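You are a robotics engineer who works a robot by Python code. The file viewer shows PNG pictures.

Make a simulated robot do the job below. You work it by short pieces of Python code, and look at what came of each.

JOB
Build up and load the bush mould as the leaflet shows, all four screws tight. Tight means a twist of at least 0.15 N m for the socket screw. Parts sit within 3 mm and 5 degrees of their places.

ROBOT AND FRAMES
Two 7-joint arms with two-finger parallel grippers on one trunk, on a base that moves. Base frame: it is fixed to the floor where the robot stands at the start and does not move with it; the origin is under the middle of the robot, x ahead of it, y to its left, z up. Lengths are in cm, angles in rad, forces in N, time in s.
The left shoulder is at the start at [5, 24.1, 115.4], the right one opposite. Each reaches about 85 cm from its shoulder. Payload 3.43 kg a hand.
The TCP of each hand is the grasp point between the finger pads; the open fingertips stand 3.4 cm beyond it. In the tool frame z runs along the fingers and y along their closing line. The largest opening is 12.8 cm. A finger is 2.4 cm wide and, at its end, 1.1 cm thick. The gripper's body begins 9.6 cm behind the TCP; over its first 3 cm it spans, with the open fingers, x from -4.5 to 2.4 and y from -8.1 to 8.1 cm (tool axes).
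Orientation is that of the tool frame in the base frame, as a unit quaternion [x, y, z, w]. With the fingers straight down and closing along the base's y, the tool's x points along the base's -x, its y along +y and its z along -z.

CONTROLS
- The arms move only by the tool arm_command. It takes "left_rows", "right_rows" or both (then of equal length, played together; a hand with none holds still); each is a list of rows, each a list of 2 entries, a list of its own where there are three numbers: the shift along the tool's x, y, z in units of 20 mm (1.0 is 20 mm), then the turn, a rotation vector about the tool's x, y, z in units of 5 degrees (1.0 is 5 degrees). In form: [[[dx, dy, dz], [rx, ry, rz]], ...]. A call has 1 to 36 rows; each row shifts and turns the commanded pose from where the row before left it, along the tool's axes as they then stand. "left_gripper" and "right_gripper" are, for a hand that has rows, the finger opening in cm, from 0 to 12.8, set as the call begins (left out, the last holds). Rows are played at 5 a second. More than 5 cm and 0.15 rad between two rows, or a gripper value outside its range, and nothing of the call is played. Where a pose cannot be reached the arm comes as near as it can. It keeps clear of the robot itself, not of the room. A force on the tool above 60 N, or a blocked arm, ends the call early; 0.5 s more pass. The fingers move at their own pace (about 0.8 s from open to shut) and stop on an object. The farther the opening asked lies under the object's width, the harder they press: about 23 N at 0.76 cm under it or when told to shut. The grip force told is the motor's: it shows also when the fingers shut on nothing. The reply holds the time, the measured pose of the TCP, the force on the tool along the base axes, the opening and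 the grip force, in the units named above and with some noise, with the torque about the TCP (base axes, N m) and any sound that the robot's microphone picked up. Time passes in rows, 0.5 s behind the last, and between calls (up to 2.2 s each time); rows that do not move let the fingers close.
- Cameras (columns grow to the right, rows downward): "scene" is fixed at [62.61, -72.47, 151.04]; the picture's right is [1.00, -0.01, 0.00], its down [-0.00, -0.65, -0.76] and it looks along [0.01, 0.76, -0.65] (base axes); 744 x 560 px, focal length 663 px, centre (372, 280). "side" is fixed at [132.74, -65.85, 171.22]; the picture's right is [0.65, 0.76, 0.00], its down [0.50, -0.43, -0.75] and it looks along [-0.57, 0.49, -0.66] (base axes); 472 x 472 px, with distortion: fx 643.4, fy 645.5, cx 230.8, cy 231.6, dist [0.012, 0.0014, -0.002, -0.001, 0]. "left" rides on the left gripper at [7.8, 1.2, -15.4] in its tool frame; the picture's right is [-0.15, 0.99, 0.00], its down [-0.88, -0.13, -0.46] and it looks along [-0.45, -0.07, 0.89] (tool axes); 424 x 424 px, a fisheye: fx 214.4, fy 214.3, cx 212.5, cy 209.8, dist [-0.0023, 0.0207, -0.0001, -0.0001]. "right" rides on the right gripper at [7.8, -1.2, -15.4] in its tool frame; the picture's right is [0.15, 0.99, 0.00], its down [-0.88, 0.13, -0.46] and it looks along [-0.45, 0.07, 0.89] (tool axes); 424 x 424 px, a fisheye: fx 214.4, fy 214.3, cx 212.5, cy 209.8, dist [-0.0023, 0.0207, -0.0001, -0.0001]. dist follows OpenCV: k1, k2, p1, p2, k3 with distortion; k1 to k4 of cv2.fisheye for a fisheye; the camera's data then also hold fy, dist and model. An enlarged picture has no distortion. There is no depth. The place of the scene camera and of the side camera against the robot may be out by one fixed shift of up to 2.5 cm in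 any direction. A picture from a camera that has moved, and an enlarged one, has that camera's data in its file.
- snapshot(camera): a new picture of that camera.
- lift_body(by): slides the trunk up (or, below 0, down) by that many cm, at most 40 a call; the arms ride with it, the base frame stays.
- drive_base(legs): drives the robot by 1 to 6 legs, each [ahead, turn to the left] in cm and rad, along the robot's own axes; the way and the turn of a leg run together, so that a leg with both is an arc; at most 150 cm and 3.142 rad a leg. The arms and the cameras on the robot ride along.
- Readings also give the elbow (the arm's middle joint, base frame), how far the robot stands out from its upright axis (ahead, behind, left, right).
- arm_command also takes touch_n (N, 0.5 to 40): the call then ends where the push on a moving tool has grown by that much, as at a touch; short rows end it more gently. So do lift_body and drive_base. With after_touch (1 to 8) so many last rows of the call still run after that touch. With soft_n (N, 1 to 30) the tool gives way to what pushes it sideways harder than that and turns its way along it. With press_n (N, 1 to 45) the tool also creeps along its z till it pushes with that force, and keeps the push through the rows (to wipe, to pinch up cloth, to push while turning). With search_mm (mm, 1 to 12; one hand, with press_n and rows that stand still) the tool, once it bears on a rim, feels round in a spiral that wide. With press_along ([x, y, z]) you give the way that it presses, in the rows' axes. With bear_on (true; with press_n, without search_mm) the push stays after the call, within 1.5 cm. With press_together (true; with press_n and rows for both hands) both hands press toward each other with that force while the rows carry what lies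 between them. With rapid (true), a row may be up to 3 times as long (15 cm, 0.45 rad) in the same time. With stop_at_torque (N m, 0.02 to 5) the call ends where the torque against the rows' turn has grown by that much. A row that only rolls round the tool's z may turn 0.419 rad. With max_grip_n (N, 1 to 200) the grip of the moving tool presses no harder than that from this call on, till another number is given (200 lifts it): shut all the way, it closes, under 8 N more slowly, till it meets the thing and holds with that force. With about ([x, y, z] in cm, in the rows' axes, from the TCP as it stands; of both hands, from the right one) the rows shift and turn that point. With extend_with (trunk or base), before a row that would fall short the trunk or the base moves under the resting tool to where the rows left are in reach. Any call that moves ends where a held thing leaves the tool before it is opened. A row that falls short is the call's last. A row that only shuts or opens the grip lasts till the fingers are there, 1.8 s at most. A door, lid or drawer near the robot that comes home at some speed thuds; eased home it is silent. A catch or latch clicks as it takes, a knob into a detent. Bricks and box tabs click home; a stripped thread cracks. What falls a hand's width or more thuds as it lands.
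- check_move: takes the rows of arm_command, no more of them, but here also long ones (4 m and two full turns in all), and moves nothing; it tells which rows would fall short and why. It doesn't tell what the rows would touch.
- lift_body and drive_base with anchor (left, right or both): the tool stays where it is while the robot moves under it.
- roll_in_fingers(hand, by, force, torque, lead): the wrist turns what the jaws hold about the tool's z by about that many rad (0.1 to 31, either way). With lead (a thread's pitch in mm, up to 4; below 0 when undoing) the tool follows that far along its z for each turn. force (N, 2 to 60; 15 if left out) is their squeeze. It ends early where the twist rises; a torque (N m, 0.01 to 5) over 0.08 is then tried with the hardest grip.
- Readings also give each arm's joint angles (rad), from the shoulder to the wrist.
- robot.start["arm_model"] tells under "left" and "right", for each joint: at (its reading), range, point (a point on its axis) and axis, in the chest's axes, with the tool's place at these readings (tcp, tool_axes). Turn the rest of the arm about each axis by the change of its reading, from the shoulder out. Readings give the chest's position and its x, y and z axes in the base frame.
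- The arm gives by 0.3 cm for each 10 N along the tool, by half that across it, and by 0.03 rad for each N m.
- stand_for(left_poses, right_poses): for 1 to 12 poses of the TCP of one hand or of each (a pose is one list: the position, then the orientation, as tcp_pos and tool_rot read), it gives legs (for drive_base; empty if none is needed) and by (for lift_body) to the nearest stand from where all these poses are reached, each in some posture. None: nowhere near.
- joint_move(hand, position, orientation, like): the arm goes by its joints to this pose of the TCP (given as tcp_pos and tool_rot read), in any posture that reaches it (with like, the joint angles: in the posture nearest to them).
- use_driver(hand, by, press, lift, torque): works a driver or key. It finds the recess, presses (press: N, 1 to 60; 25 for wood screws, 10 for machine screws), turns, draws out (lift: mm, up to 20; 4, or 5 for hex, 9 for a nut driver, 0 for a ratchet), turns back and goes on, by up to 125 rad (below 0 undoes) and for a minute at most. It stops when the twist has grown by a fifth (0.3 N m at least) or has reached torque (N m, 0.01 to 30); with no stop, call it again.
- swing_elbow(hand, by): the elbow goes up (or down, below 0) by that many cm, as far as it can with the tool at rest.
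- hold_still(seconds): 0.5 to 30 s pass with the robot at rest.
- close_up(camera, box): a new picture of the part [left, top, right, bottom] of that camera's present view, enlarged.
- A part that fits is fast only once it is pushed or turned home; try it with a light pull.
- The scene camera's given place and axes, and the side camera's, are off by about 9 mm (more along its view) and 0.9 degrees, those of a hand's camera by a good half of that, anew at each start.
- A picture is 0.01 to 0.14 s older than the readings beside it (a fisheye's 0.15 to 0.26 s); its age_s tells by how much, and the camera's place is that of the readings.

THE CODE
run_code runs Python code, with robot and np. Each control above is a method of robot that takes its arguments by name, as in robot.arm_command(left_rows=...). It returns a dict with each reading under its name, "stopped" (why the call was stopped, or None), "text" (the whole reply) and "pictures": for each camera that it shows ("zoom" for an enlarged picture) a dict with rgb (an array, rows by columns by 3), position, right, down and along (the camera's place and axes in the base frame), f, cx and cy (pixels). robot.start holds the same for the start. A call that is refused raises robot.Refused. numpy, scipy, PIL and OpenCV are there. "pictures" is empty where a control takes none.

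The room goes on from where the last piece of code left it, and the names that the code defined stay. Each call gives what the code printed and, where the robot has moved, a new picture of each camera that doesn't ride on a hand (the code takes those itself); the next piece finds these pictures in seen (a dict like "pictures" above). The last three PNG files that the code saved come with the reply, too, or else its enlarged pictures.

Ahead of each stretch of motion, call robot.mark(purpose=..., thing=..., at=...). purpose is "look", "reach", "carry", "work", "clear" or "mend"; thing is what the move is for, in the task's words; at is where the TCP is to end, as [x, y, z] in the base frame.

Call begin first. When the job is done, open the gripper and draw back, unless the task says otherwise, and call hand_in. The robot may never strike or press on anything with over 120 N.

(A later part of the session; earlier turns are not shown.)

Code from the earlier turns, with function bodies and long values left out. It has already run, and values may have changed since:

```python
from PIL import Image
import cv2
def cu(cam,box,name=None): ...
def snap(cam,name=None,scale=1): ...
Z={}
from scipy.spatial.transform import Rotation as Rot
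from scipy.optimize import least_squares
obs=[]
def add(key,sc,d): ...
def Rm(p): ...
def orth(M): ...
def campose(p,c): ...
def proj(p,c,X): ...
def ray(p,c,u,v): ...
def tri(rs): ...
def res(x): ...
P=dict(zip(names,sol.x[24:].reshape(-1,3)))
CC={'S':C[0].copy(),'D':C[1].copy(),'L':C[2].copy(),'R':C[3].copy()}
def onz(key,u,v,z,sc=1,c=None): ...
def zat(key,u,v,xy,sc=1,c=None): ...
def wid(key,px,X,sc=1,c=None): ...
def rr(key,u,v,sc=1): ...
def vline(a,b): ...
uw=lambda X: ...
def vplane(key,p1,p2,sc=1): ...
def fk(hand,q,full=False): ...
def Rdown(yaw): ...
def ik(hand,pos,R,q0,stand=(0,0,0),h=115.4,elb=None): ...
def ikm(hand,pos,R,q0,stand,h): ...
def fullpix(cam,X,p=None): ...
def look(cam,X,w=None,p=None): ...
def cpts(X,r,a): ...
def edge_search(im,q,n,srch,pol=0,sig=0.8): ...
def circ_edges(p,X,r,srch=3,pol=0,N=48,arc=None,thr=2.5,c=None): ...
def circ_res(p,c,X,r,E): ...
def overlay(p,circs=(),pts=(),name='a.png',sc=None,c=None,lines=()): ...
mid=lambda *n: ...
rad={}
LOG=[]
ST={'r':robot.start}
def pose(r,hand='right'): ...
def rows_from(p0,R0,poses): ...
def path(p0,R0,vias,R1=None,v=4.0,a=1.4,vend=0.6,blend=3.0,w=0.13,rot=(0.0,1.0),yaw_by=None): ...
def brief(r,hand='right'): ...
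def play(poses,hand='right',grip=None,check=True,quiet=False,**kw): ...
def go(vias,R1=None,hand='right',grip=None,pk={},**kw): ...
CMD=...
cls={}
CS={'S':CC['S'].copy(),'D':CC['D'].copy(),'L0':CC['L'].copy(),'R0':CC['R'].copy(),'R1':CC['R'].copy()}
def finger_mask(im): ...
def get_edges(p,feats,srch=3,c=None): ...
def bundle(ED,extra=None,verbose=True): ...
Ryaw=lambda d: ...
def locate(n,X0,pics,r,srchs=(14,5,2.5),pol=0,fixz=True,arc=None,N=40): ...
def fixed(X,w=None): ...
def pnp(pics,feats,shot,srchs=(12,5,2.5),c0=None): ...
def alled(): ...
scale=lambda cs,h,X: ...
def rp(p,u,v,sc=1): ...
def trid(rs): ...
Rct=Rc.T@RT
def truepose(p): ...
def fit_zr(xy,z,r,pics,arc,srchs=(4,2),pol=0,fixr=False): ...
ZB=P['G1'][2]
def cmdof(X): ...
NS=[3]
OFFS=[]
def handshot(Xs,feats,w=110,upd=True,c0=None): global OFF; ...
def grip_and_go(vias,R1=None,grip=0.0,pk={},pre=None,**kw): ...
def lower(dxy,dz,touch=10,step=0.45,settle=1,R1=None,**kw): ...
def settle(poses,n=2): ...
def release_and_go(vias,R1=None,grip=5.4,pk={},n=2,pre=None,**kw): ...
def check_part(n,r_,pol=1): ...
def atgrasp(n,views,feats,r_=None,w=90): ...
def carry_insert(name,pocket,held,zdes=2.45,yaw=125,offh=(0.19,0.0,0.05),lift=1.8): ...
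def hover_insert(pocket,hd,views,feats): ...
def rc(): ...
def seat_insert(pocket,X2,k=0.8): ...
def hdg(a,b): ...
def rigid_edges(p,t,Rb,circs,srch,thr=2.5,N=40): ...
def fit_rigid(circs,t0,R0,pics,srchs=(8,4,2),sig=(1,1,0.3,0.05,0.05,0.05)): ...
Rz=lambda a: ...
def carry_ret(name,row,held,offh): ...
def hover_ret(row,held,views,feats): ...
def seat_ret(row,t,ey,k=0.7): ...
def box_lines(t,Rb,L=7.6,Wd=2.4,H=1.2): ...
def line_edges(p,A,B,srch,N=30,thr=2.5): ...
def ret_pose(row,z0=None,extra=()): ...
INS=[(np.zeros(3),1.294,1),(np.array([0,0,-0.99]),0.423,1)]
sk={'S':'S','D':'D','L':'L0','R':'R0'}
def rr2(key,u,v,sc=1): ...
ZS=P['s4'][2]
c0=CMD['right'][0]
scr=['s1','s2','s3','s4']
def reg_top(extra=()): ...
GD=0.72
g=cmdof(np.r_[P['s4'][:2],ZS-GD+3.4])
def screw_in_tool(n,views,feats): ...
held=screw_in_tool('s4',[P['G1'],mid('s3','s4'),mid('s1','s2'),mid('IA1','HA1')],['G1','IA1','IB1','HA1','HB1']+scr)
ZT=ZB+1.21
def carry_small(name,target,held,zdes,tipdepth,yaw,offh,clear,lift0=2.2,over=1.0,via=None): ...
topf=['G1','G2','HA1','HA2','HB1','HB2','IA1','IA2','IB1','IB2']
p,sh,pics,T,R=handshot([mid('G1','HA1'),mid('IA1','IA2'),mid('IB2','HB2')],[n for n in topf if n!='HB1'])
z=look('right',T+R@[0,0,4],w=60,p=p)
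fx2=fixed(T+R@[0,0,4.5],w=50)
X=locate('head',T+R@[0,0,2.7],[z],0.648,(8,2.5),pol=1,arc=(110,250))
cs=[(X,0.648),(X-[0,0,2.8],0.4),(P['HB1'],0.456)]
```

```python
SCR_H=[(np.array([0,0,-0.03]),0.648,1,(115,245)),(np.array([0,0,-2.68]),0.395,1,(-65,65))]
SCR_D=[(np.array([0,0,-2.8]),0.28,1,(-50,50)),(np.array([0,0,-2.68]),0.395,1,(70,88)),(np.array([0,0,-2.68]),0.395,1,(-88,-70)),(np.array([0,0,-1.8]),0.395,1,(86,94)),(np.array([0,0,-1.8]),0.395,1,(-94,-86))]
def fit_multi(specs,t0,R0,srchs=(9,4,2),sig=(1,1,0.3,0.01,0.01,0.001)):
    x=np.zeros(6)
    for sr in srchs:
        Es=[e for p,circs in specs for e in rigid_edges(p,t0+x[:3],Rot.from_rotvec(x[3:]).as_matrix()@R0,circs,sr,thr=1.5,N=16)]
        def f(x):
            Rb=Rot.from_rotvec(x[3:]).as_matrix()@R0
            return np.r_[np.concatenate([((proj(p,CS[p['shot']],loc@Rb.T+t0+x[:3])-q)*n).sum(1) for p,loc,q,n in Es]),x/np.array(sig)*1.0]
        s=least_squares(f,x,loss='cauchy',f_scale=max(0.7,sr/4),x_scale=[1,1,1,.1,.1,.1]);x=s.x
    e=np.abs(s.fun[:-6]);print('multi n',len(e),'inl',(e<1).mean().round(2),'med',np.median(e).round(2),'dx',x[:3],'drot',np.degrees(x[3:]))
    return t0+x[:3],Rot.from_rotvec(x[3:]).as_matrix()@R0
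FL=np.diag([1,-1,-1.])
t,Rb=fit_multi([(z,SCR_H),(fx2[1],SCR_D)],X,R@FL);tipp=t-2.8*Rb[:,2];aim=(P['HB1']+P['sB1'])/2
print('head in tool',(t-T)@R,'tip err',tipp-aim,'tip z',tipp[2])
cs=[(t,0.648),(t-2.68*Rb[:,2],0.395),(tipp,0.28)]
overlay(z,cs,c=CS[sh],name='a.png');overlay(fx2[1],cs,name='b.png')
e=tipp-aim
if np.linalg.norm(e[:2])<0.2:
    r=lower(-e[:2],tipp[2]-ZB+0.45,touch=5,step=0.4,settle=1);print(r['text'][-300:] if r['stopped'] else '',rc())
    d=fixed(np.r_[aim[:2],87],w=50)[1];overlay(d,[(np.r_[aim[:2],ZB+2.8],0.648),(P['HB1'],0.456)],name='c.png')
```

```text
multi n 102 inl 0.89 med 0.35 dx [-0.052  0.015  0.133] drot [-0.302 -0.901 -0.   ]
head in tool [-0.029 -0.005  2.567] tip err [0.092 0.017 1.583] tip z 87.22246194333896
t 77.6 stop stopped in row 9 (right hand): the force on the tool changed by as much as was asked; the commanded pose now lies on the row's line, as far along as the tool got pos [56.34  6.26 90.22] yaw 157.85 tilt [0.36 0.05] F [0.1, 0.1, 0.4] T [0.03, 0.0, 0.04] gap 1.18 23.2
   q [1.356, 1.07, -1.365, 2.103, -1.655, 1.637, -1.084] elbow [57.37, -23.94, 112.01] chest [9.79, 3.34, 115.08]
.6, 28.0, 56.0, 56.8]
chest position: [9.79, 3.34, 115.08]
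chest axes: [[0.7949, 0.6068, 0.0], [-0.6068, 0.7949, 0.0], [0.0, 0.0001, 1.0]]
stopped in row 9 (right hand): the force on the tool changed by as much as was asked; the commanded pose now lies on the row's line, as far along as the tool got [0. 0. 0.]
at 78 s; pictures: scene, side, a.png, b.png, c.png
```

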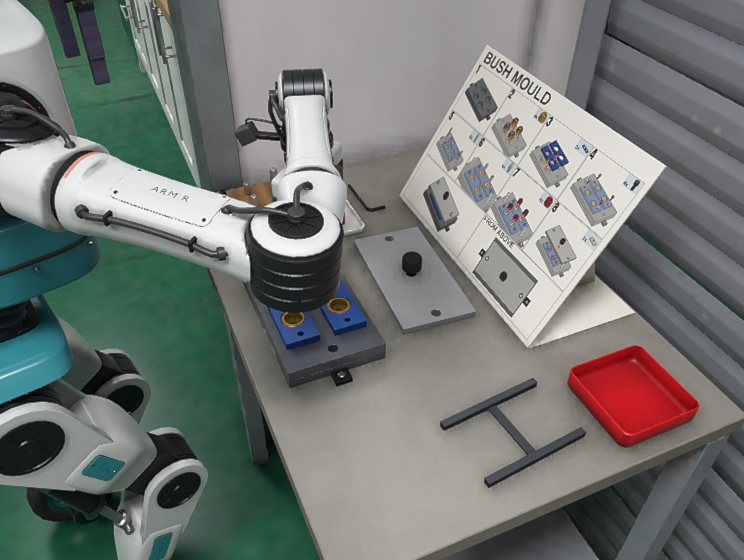

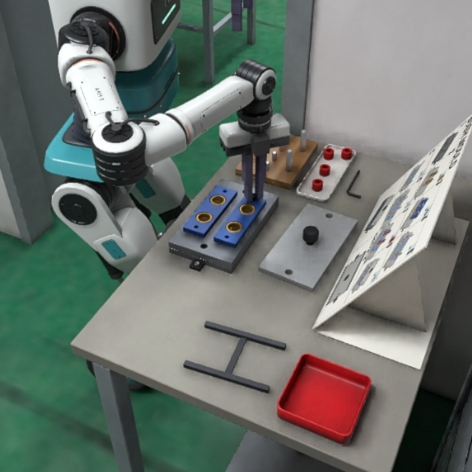

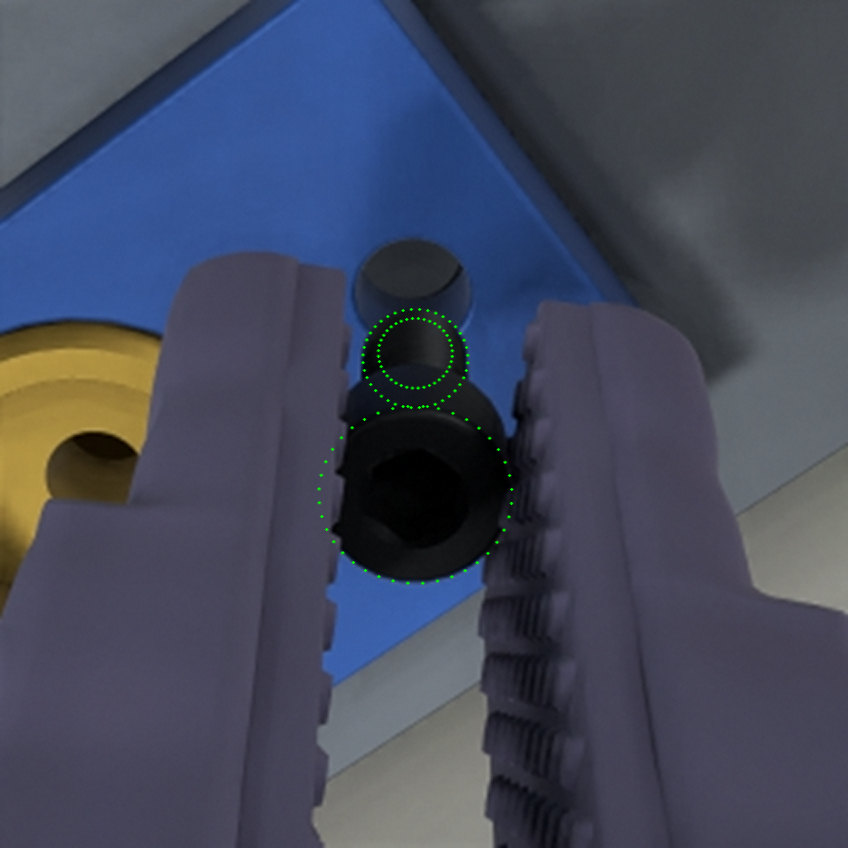

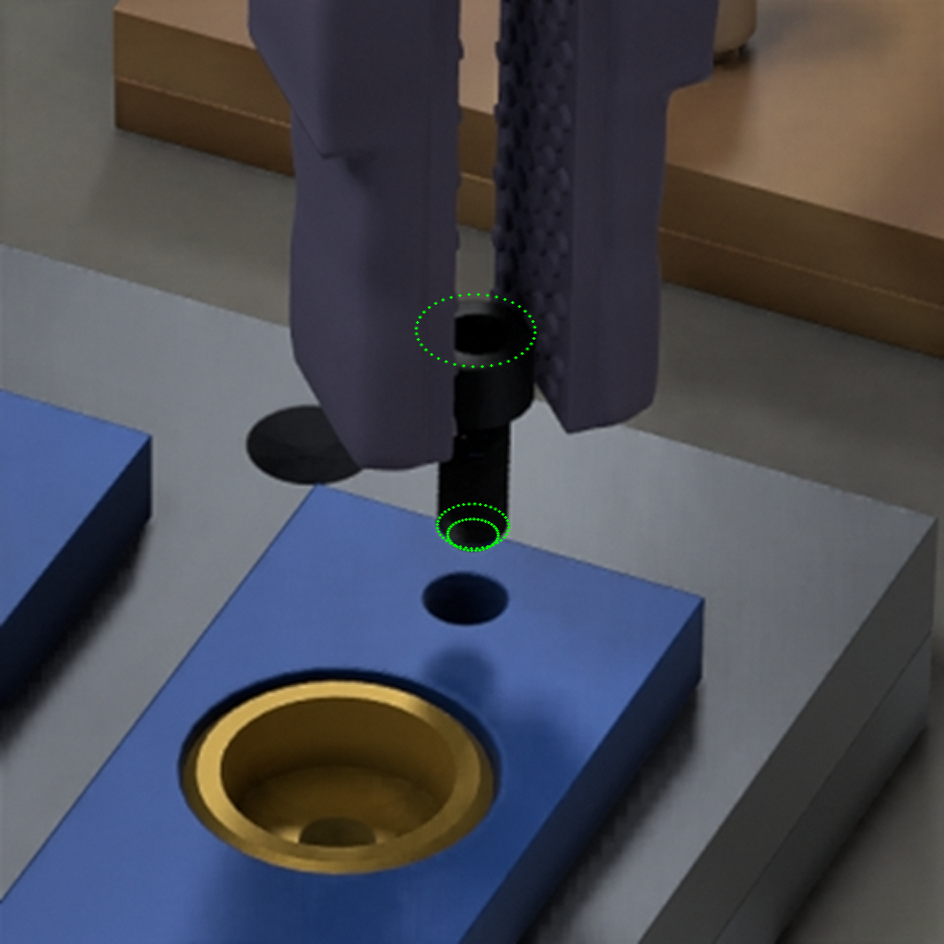

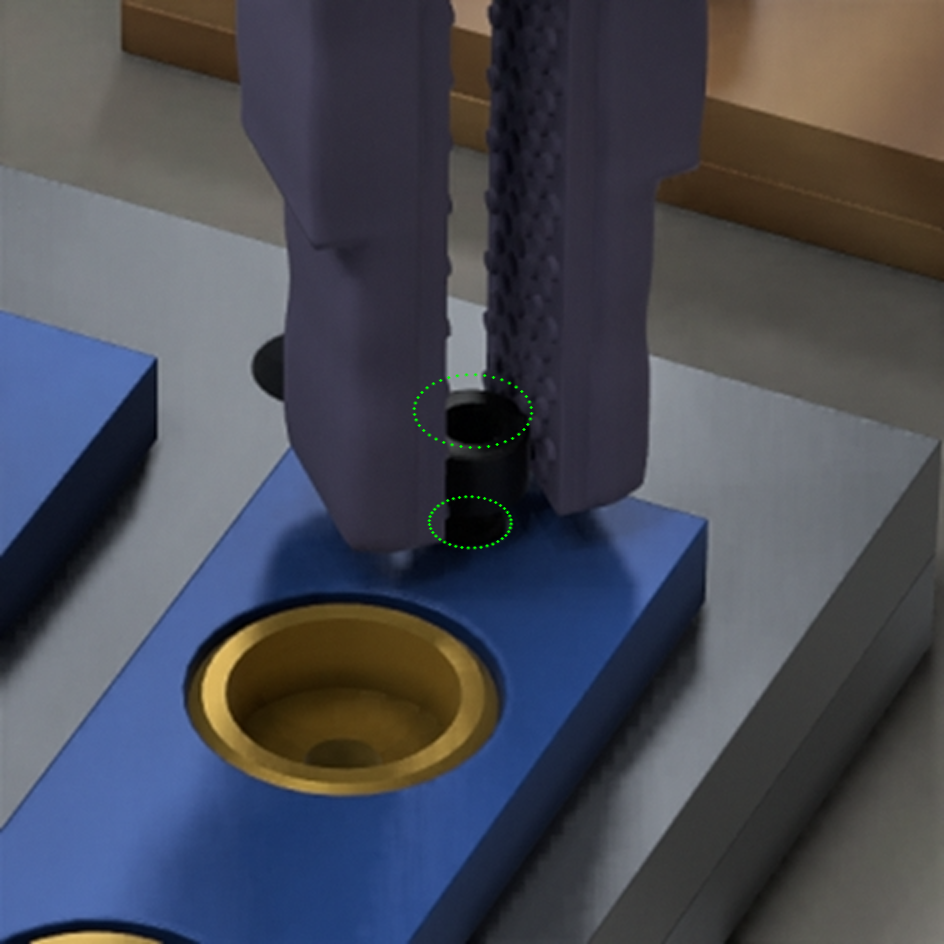

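```python
CMD['right']=(np.r_[LOG[-1][1][0][:2],pose(r)[0][2]],LOG[-1][1][1])
def head_z(hole,z0,name='c.png',yawhand=True):
    xy=P[hole][:2];X=np.r_[xy,z0]
    p=snap('right');sh='R%d'%NS[0];NS[0]+=1;pics=[]
    for v in ([mid('G1','HA1'),mid('IA1','IB1'),mid('IA2','IB2'),mid('G2','HA2')]):
        o,Rc_=campose(p,CC['R'])
        if ((v-o)@Rc_)[2]/np.linalg.norm(v-o)<0.45: continue
        z=look('right',v,w=110,p=p);z['shot']=sh;pics.append(z)
    pnp(pics,[n for n in topf if n not in DONE and n!='H'+hole[1:]],sh);T,R=truepose(pics[0])
    z=look('right',X,w=60,p=p);z['shot']=sh
    for sr in (14,5,2):
        Es=rigid_edges(z,X,np.eye(3),[(np.array([0,0,-0.03]),0.648,1,(115,245))],sr,thr=1.5,N=24)
        s=least_squares(lambda x:np.concatenate([((proj(z,CS[sh],loc+np.r_[xy,x[0]])-q)*n).sum(1) for _,loc,q,n in Es]),[X[2]],loss='cauchy',f_scale=1);X[2]=s.x[0]
    print('head top over retainer',(X[2]-ZT).round(3),'res',np.median(np.abs(s.fun)).round(2),'tips over retainer',(T[2]-3.4-ZT).round(3),'screw in tool',(X-T)@R)
    overlay(z,[(X,0.648)],c=CS[sh],name='a.png')
    d=fixed(X,w=50)[1];overlay(d,[(X,0.648),(X-[0,0,0.8],0.648)],name=name);return X,T,R
DONE=[]
X,T,R=head_z('sB1',87.66)
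robot.mark(purpose='work',thing='turn the first socket screw in',at=list(map(float,CMD['right'][0]-[0,0,0.5])))
r=robot.roll_in_fingers(hand='right',by=6.3,force=15,lead=1.25);ST['r']=r;brief(r);print(r['text'].split('chest axes')[1]);print([k for k in r if k not in robot.start])
X,T,R=head_z('sB1',87.55,'b.png')
```

```text
pnp R20 [-0.267  0.18  -0.16 ] [-5.349 -2.093 -4.349] n 555 inl 0.98 med 0.13
head top over retainer 1.429 res 0.12 tips over retainer 0.654 screw in tool [-0.175  0.001  2.626]
t 94.5 stop None pos [56.42  6.11 90.22] yaw -23.43 tilt [ 0.58 -0.  ] F [0.0, -0.3, 0.5] T [0.01, -0.01, -0.03] gap 2.03 0.1
   q [1.059, 1.011, -1.011, 2.103, -1.752, 1.803, 2.056] elbow [56.47, -23.13, 107.32] chest [9.64, 3.22, 115.03]
: [[0.7949, 0.6068, 0.0], [-0.6068, 0.7949, 0.0], [0.0, 0.0, 1.0]]
fingers rolled: 6.301
strokes: 3
['left_mean force', 'right_mean force', 'fingers rolled', 'strokes']
pnp R21 [ 0.146 -0.07  -0.392] [-4.935 -5.284 -6.028] n 463 inl 1.0 med 0.1
head top over retainer 1.296 res 0.26 tips over retainer 0.561 screw in tool [ 0.054 -0.003  2.666]
at 95 s; pictures: scene, side, c.png, a.png, b.png
```

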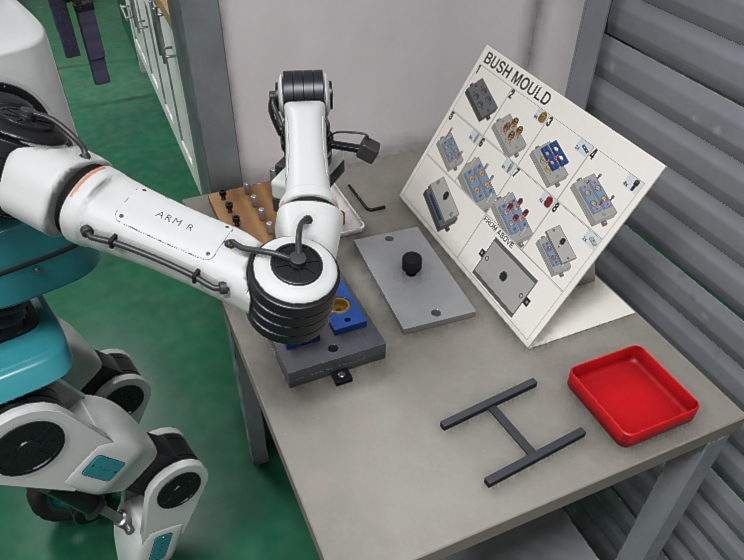

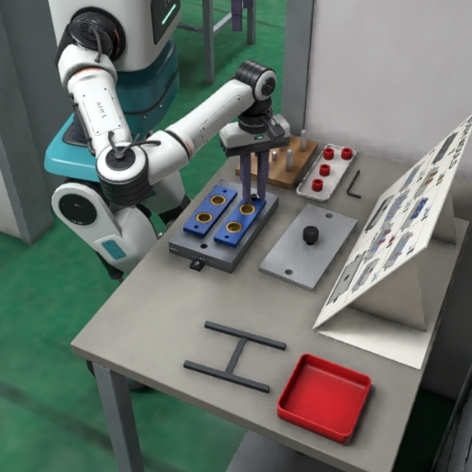

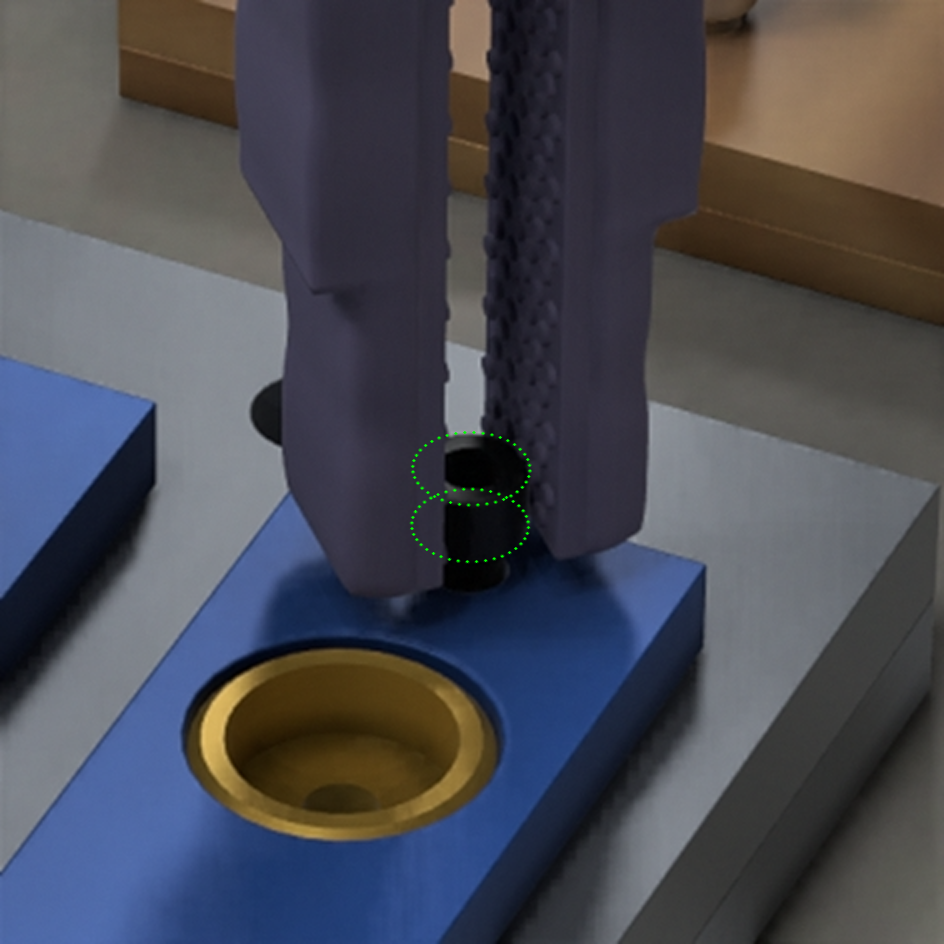

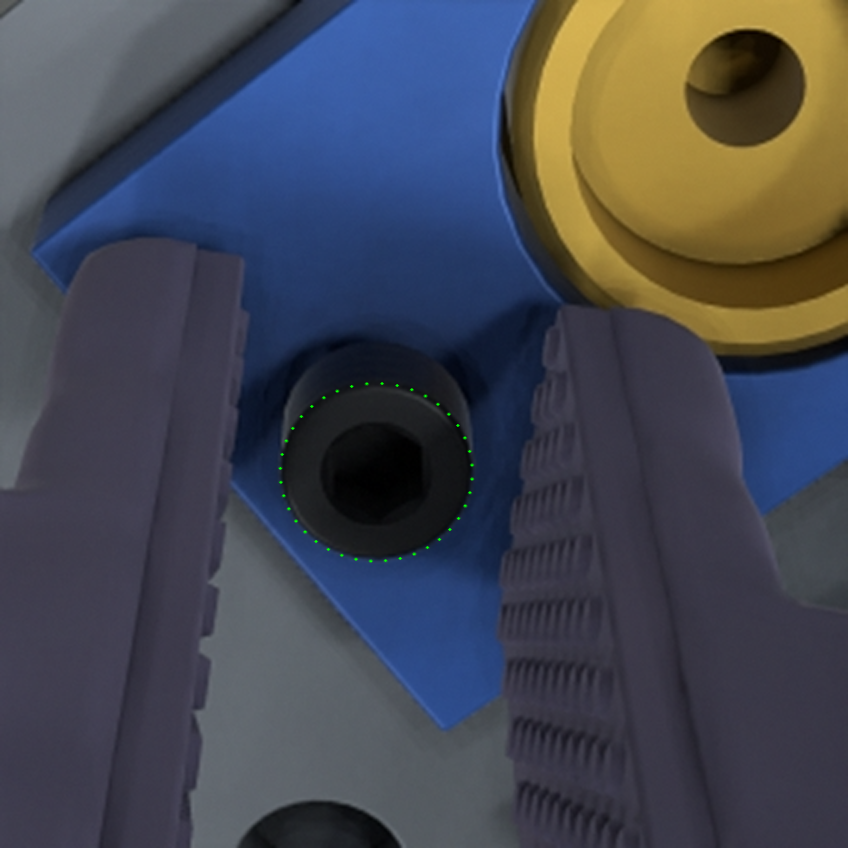

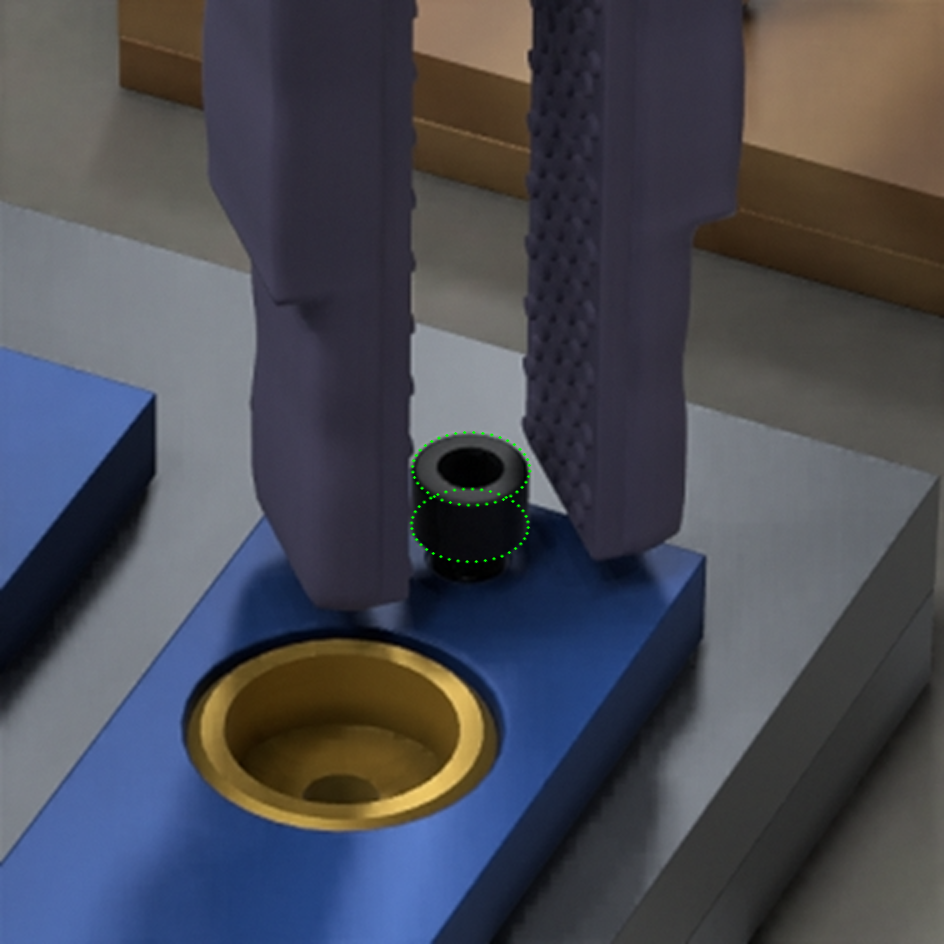

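```python
r=robot.roll_in_fingers(hand='right',by=30,force=15,lead=1.05,torque=0.25);ST['r']=r;brief(r);print(r['text'].split('chest axes')[1]);print([l for l in r['text'].split('\n') if 'allow' in l or 'sound' in l])
X,T,R=head_z('sB1',87.06,'b.png')
```

```text
t 157.0 stop None pos [56.51  6.22 89.66] yaw -54.51 tilt [ 0.1  -0.31] F [0.3, -1.0, 0.3] T [0.01, -0.01, 0.0] gap 2.04 0.1
   q [0.866, 0.922, -0.778, 2.093, -1.843, 1.934, 2.56] elbow [55.38, -21.87, 103.21] chest [9.64, 3.22, 115.03]
: [[0.7949, 0.6068, 0.0], [-0.6068, 0.7949, 0.0], [0.0, 0.0, 1.0]]
fingers rolled: 19.373
strokes: 7
[]
pnp R22 [-0.205  0.139 -0.276] [-5.191 -2.104 -6.075] n 96 inl 0.56 med 0.73
head top over retainer 1.25 res 0.59 tips over retainer 0.189 screw in tool [0.483 0.018 2.341]
at 157 s; pictures: scene, side, a.png, b.png
```

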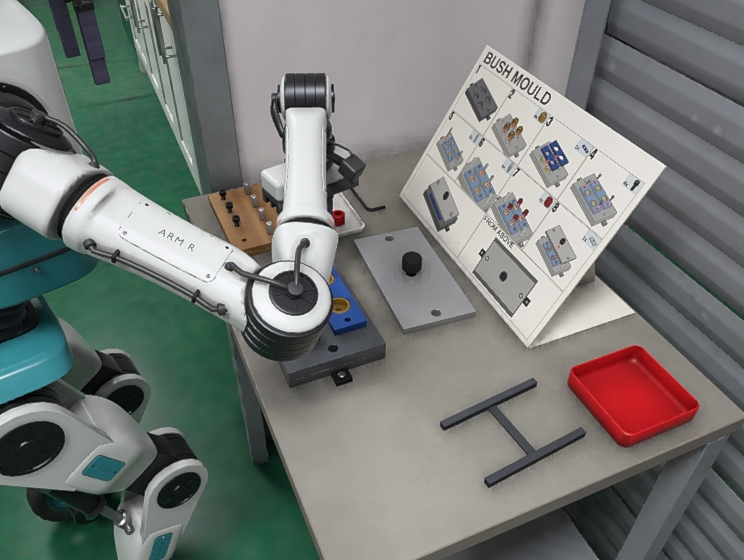

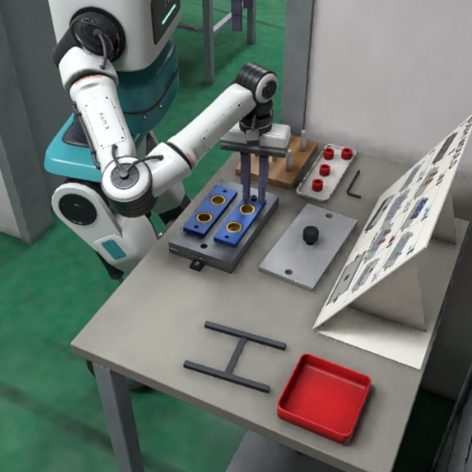

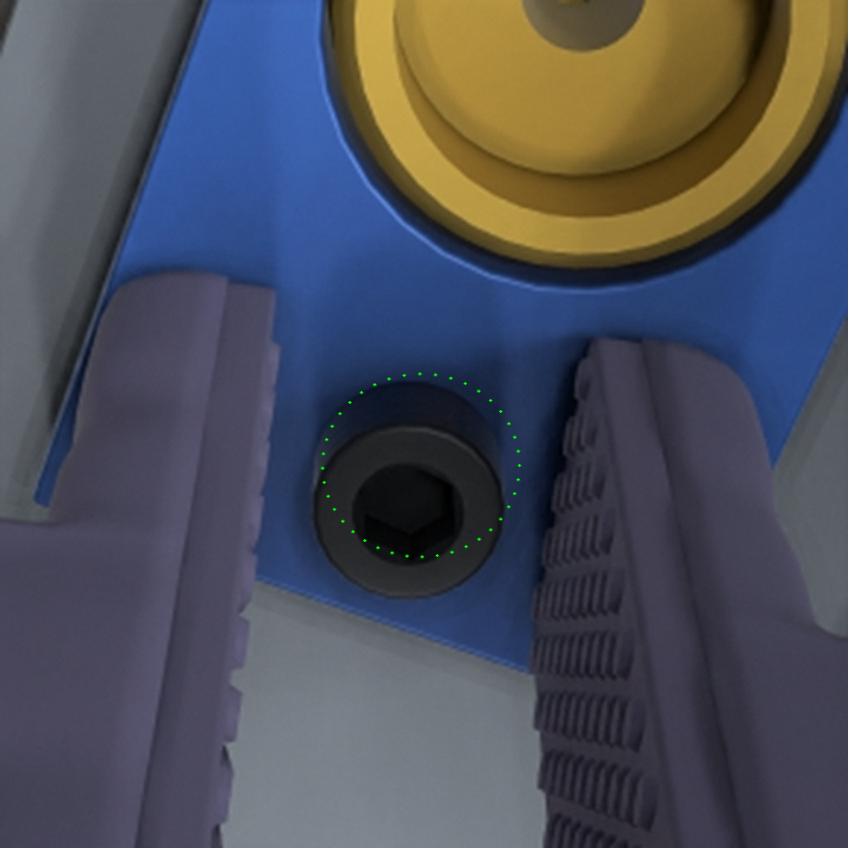

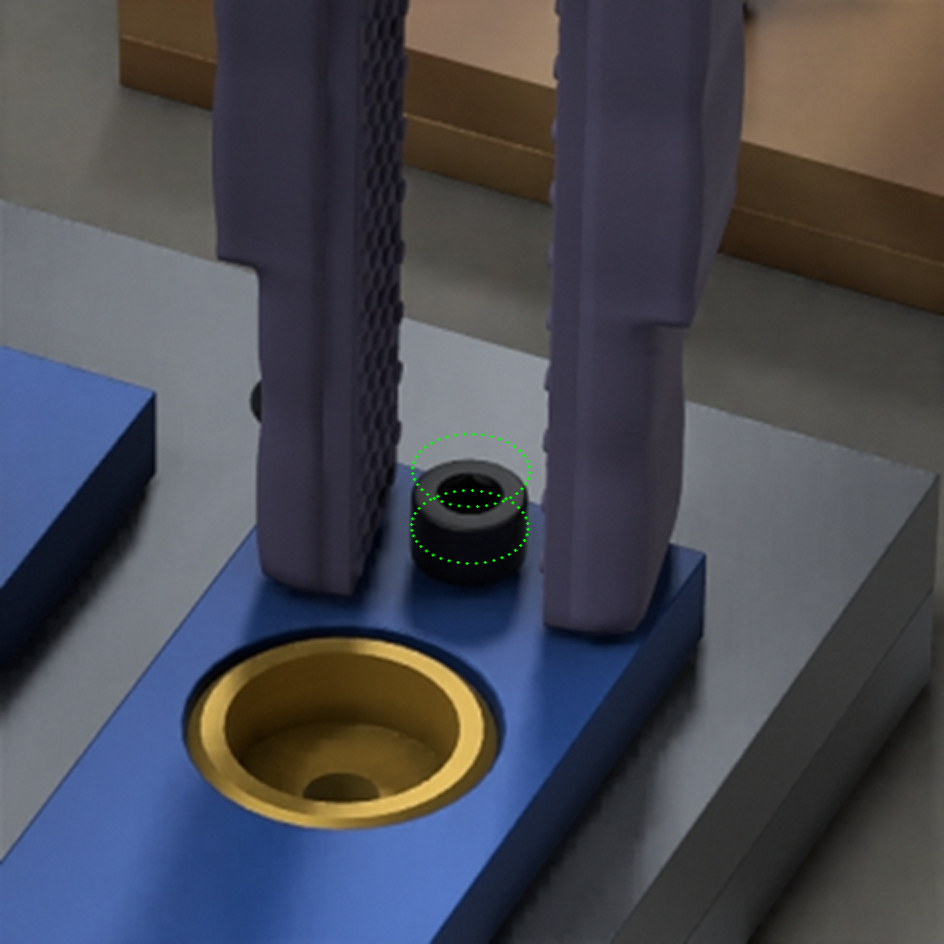

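```python
print(r['text'])
def c_init(p,woff=None):
    R0_=orth(Rm(p));w_=WOFF if woff is None else woff
    return np.r_[CHE+R0_.T@w_,CROT]
# camera offset and a common offset of the readings, from the good views
yaws={'R%d'%i:None for i in range(3,20)}
A=[];b=[]
for sh_,cp,cR,off,_ in OFFS:
    Rcam=cR@Rct.T;A.append(np.c_[np.eye(3),Rcam.T]);b.append(CS[sh_][:3])
for sh_,yw in (('R20',157.85),('R21',-23.43)):
    Rcam=Rdown(np.radians(yw))@Rct.T
    for _ in range(3): A.append(np.c_[np.eye(3),Rcam.T]);b.append(CS[sh_][:3])
A=np.vstack(A+[np.r_[0,0,0,0,0,1.][None]]);b=np.r_[np.concatenate(b),0]
x=np.linalg.lstsq(A,b,rcond=None)[0];CHE,WOFF=x[:3],x[3:];CROT=np.mean([CS[s_[0]][3:] for s_ in OFFS],0);print(CHE,WOFF,CROT,np.std(A@x-b))
def pnp(pics,feats,shot,srchs=(14,6,2.5),c0=None):
    cp=c_init(pics[0]);best=None;R0_=orth(Rm(pics[0]))
    for k,dw in enumerate([(0,0),(0.2,0),(-0.2,0),(0,0.2),(0,-0.2)]):
        c=cp.copy();c[:3]+=R0_.T@np.r_[dw,0]
        for sr in srchs:
            ED=[e for p in pics for e in get_edges(p,feats,sr,c)]
            if not ED: break
            f=lambda c:np.r_[np.concatenate([circ_res(p,c,P[n],rad[n],E) for p,n,E in ED]),(c-cp)/np.r_[[0.3]*3,[0.001]*3]]
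            s=least_squares(f,c,loss='cauchy',f_scale=max(0.5,sr/5),x_scale=[1,1,1,.05,.05,.05]);c=s.x
        if not ED: continue
        e=np.abs(s.fun[:-6]);sc=(e<0.7).sum()
        if best is None or sc>best[0]: best=(sc,c,e,ED)
        if (e<1).mean()>0.9 and len(e)>60: break
    sc,c,e,ED=best;CS[shot]=c
    print('pnp',shot,(c-cp)[:3],(c-cp)[3:]*1000,'n',len(e),'inl',(e<1).mean().round(2),'med',np.median(e).round(2))
    return ED
X,T,R=head_z('sB1',87.14,'b.png')
```

```text
clock: 157.0
left_tcp_pos: [16.68, 38.14, 106.77]
left_tool_rot: [-0.321, 0.947, 0.0, 0.0]
left_force: [0.2, 0.0, 0.0]
left_mean force: [0.11, -0.13, 0.27]
left_ft_torque: [0.01, -0.04, -0.02]
left_finger_gap: 12.81
left_finger_force: 0.1
left_joint angles: [-0.267, 2.154, 0.805, 2.377, 2.29, -1.461, 1.082]
left_elbow: [-11.34, 49.2, 132.35]
right_tcp_pos: [56.51, 6.22, 89.66]
right_tool_rot: [0.889, -0.458, 0.002, 0.002]
right_force: [0.3, -1.0, 0.3]
right_mean force: [0.14, -0.08, 0.05]
right_ft_torque: [0.01, -0.01, 0.0]
right_finger_gap: 2.04
right_finger_force: 0.1
right_joint angles: [0.866, 0.922, -0.778, 2.093, -1.843, 1.934, 2.56]
right_elbow: [55.38, -21.87, 103.21]
trunk travel left (down, up): [-32.2, 7.9]
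robot x, y, heading: [10.22, 3.1, 0.652]
stands out: [45.5, 28.0, 56.0, 55.2]
chest position: [9.64, 3.22, 115.03]
chest axes: [[0.7949, 0.6068, 0.0], [-0.6068, 0.7949, 0.0], [0.0, 0.0, 1.0]]
fingers rolled: 19.373
strokes: 7
[-0.06   0.102 -0.338] [ 0.143 -0.212 -0.   ] [-0.006 -0.002 -0.005] 0.07030689159304407
pnp R23 [-0.102 -0.182  0.023] [ 0.117 -0.265 -1.412] n 494 inl 0.98 med 0.14
head top over retainer 0.909 res 0.27 tips over retainer 0.127 screw in tool [0.016 0.009 2.618]
at 157 s; pictures: a.png, b.png
```

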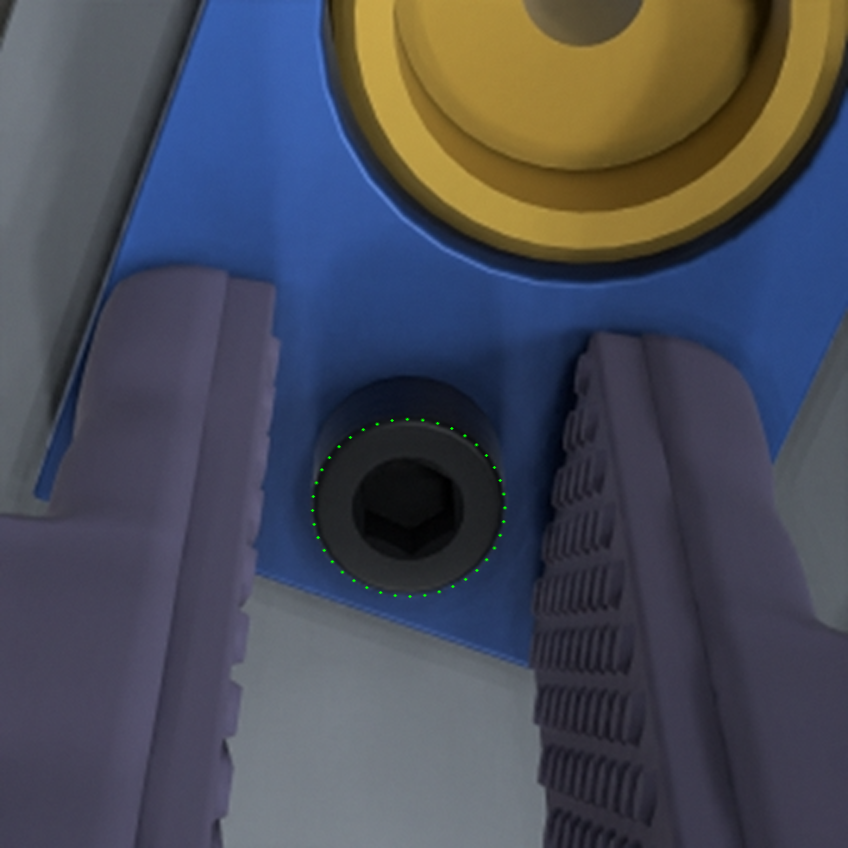

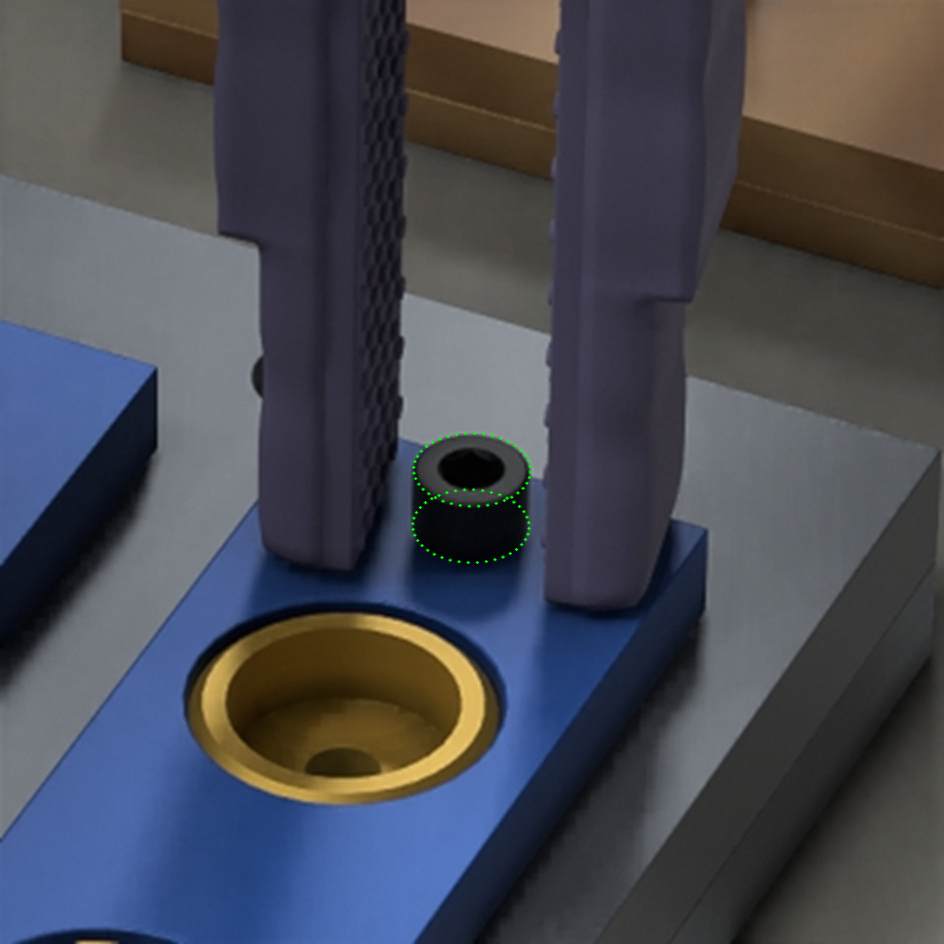

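```python
r=robot.roll_in_fingers(hand='right',by=12,force=15,lead=0.2,torque=0.25);ST['r']=r;brief(r);print(r['text'].split('chest axes')[1]);print([l for l in r['text'].split('\n') if 'allow' in l or 'sound' in l])
X,T,R=head_z('sB1',87.05,'b.png')
```

```text
t 197.3 stop it turns too hard, or the strokes slip, at about 0.14 N m pos [56.55  6.05 89.7 ] yaw 85.87 tilt [-0.02 -0.49] F [-1.3, 0.0, 0.3] T [0.0, -0.03, -0.01] gap 2.11 0.1
   q [0.984, 0.979, -0.932, 2.089, -1.784, 1.845, 0.131] elbow [56.56, -22.6, 105.8] chest [9.64, 3.22, 115.03]
: [[0.7949, 0.6068, 0.0], [-0.6068, 0.7949, 0.0], [0.0, 0.0, 1.0]]
fingers rolled: 6.51
strokes: 5
stopped: it turns too hard, or the strokes slip, at about 0.14 N m
[]
pnp R24 [ 0.054 -0.068 -0.012] [ 0.023  0.014 -0.812] n 172 inl 0.99 med 0.12
head top over retainer 0.796 res 0.19 tips over retainer 0.046 screw in tool [ 0.046 -0.001  2.649]
at 197 s; pictures: scene, side, a.png, b.png
```

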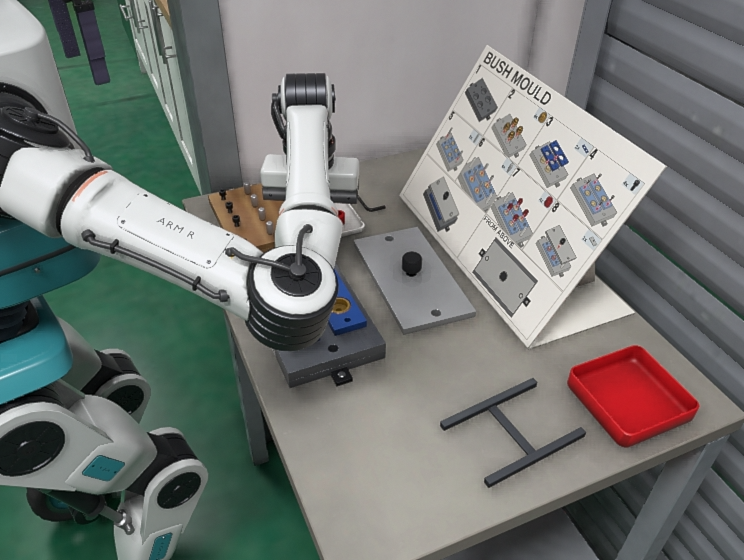

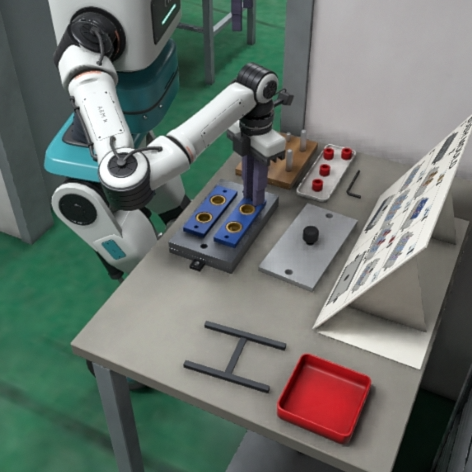

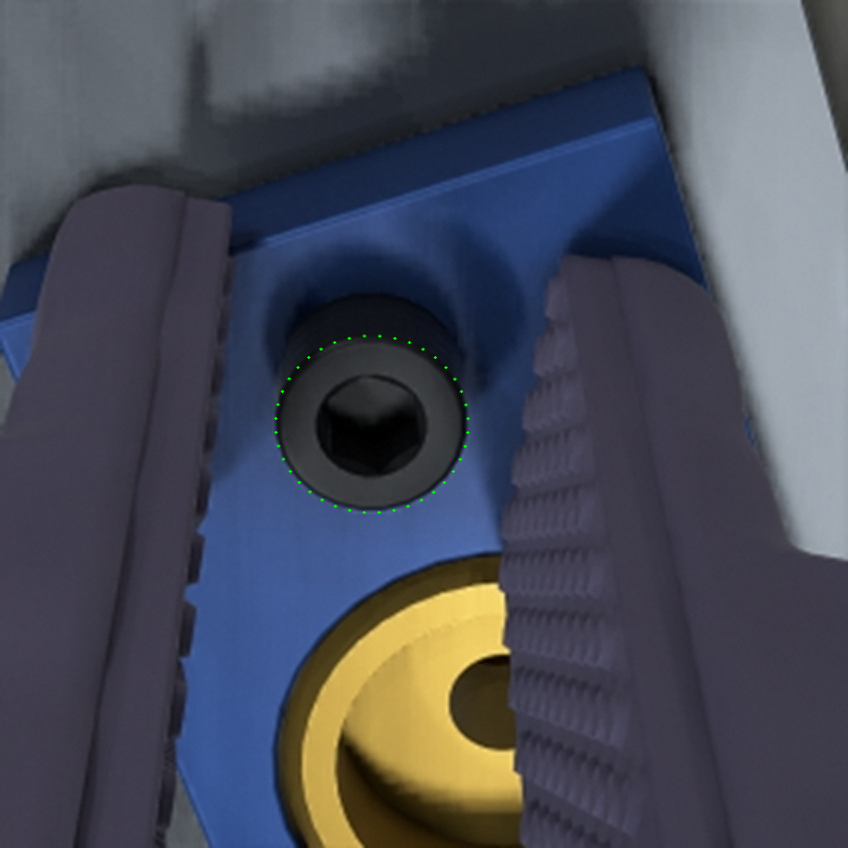

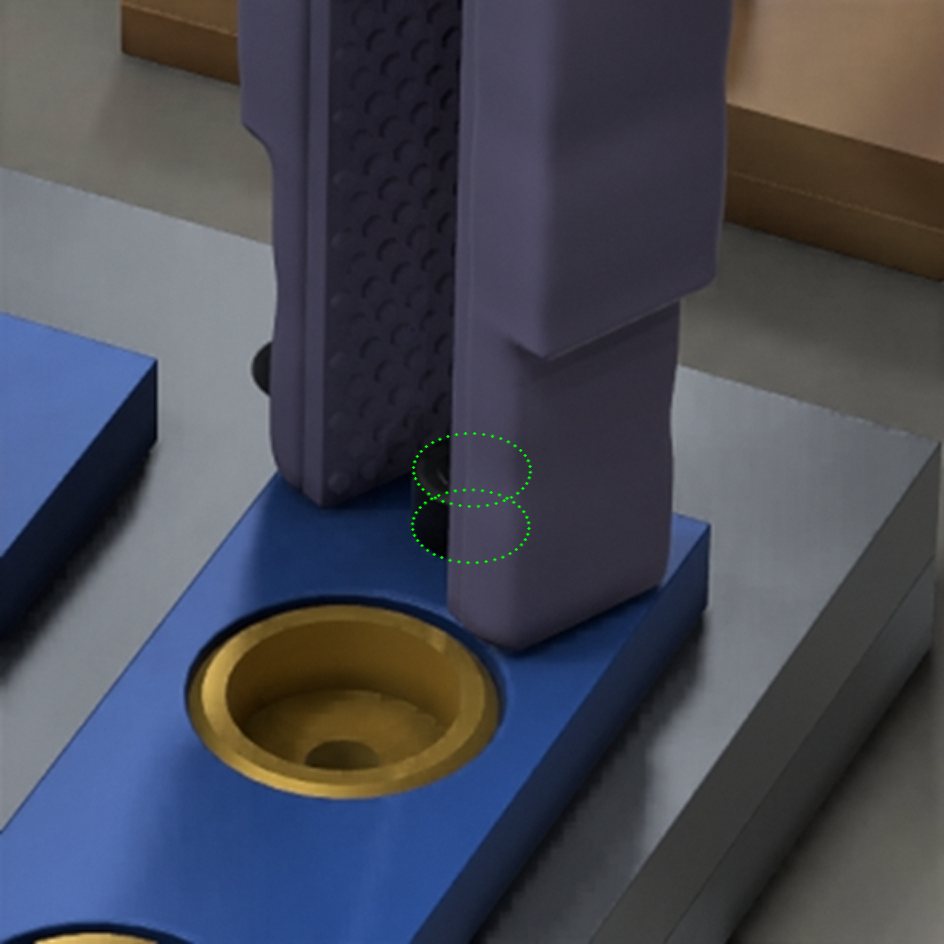

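```python
def resync(T=None,off=(0.22,-0.05,0.1)):
    pr,Rr=pose(ST['r']);yw=np.arctan2(Rr[1,0],Rr[0,0])
    CMD['right']=((pr if T is None else T-np.array(off)),Rdown(yw));print('resync',CMD['right'][0],pr)
resync(T)
p0,R0=CMD['right'];b=p0+[0,0,0.07]
robot.mark(purpose='work',thing='tighten the first socket screw',at=list(map(float,b)))
poses=[(b,R0),(b,R0),(b,R0)]+[(b,Rz(-a)@R0) for a in np.arange(1,9)*0.05]
r=play(poses,grip=0.0,max_grip_n=200,stop_at_torque=0.2);print(r['text'].split('chest axes')[1])
```

```text
resync [56.504  6.044 89.589] [56.55  6.05 89.7 ]
t 200.7 stop None pos [56.47  6.09 89.57] yaw 63.09 tilt [-0.14 -0.22] F [0.0, 0.9, -0.9] T [0.02, 0.03, 0.05] gap 1.18 23.4
   q [1.011, 0.997, -0.969, 2.089, -1.768, 1.817, 0.529] elbow [56.54, -23.17, 106.22] chest [9.66, 3.23, 115.12]
: [[0.7949, 0.6068, 0.0], [-0.6068, 0.7949, 0.0], [0.0, 0.0, 1.0]]
at 201 s; pictures: scene, side
```

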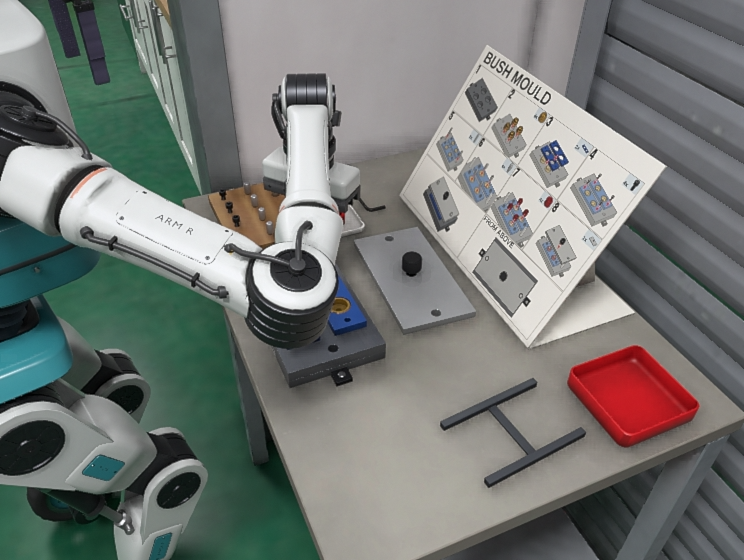

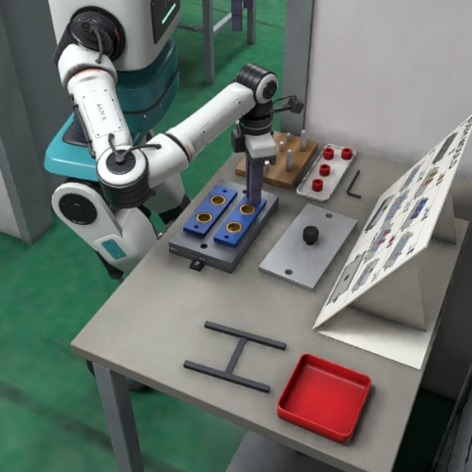

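```python
def topview(p,X,half=1.0,n=400):
    g_=np.linspace(-half,half,n);xx,yy=np.meshgrid(g_,-g_)
    q=proj(p,CS[p['shot']],np.c_[X[0]+xx.ravel(),X[1]+yy.ravel(),np.full(xx.size,X[2])])-0.5
    return cv2.remap(p['rgb'],q[:,0].reshape(n,n).astype(np.float32),q[:,1].reshape(n,n).astype(np.float32),cv2.INTER_CUBIC)
def bright(im,g=0.55,k=1.6): return np.clip(255*k*(im/255.)**g,0,255).astype(np.uint8)
def hshot(feats=None,views=None,w=110):
    p=snap('right');sh='R%d'%NS[0];NS[0]+=1;pics=[]
    for v in (views or [mid('G1','HA1'),mid('IA1','IB1'),mid('IA2','IB2'),mid('G2','HA2')]):
        o,Rc_=campose(p,CC['R'])
        if ((v-o)@Rc_)[2]/np.linalg.norm(v-o)<0.45: continue
        z=look('right',v,w=w,p=p);z['shot']=sh;pics.append(z)
    pnp(pics,feats or [n for n in topf if n not in DONE],sh);T,R=truepose(pics[0]);return p,sh,T,R
DONE=['HB1']
p,sh,T,R=hshot();Xh=np.r_[P['sB1'][:2],ZT+0.8];z=look('right',Xh,w=50,p=p);z['shot']=sh
Image.fromarray(bright(topview(z,Xh,n=700))).save('a.png');print(T[2]-3.4-ZT)
Xk=onz('S_k6',440,310,82.4,c=CS['S']);ks=fixed(Xk);ks2=[look('scene',Xk,w=60)]
Image.fromarray(bright(ks2[0]['rgb'],0.7,1.3)).save('b.png');Image.fromarray(bright(cv2.resize(ks[1]['rgb'],None,fx=2,fy=2,interpolation=cv2.INTER_CUBIC),0.7,1.3)).save('c.png')
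```

```text
pnp R25 [-0.224  0.021  0.037] [  0.033  16.001 -23.937] n 201 inl 0.97 med 0.2
0.08864603693604067
at 201 s; pictures: a.png, b.png, c.png
```

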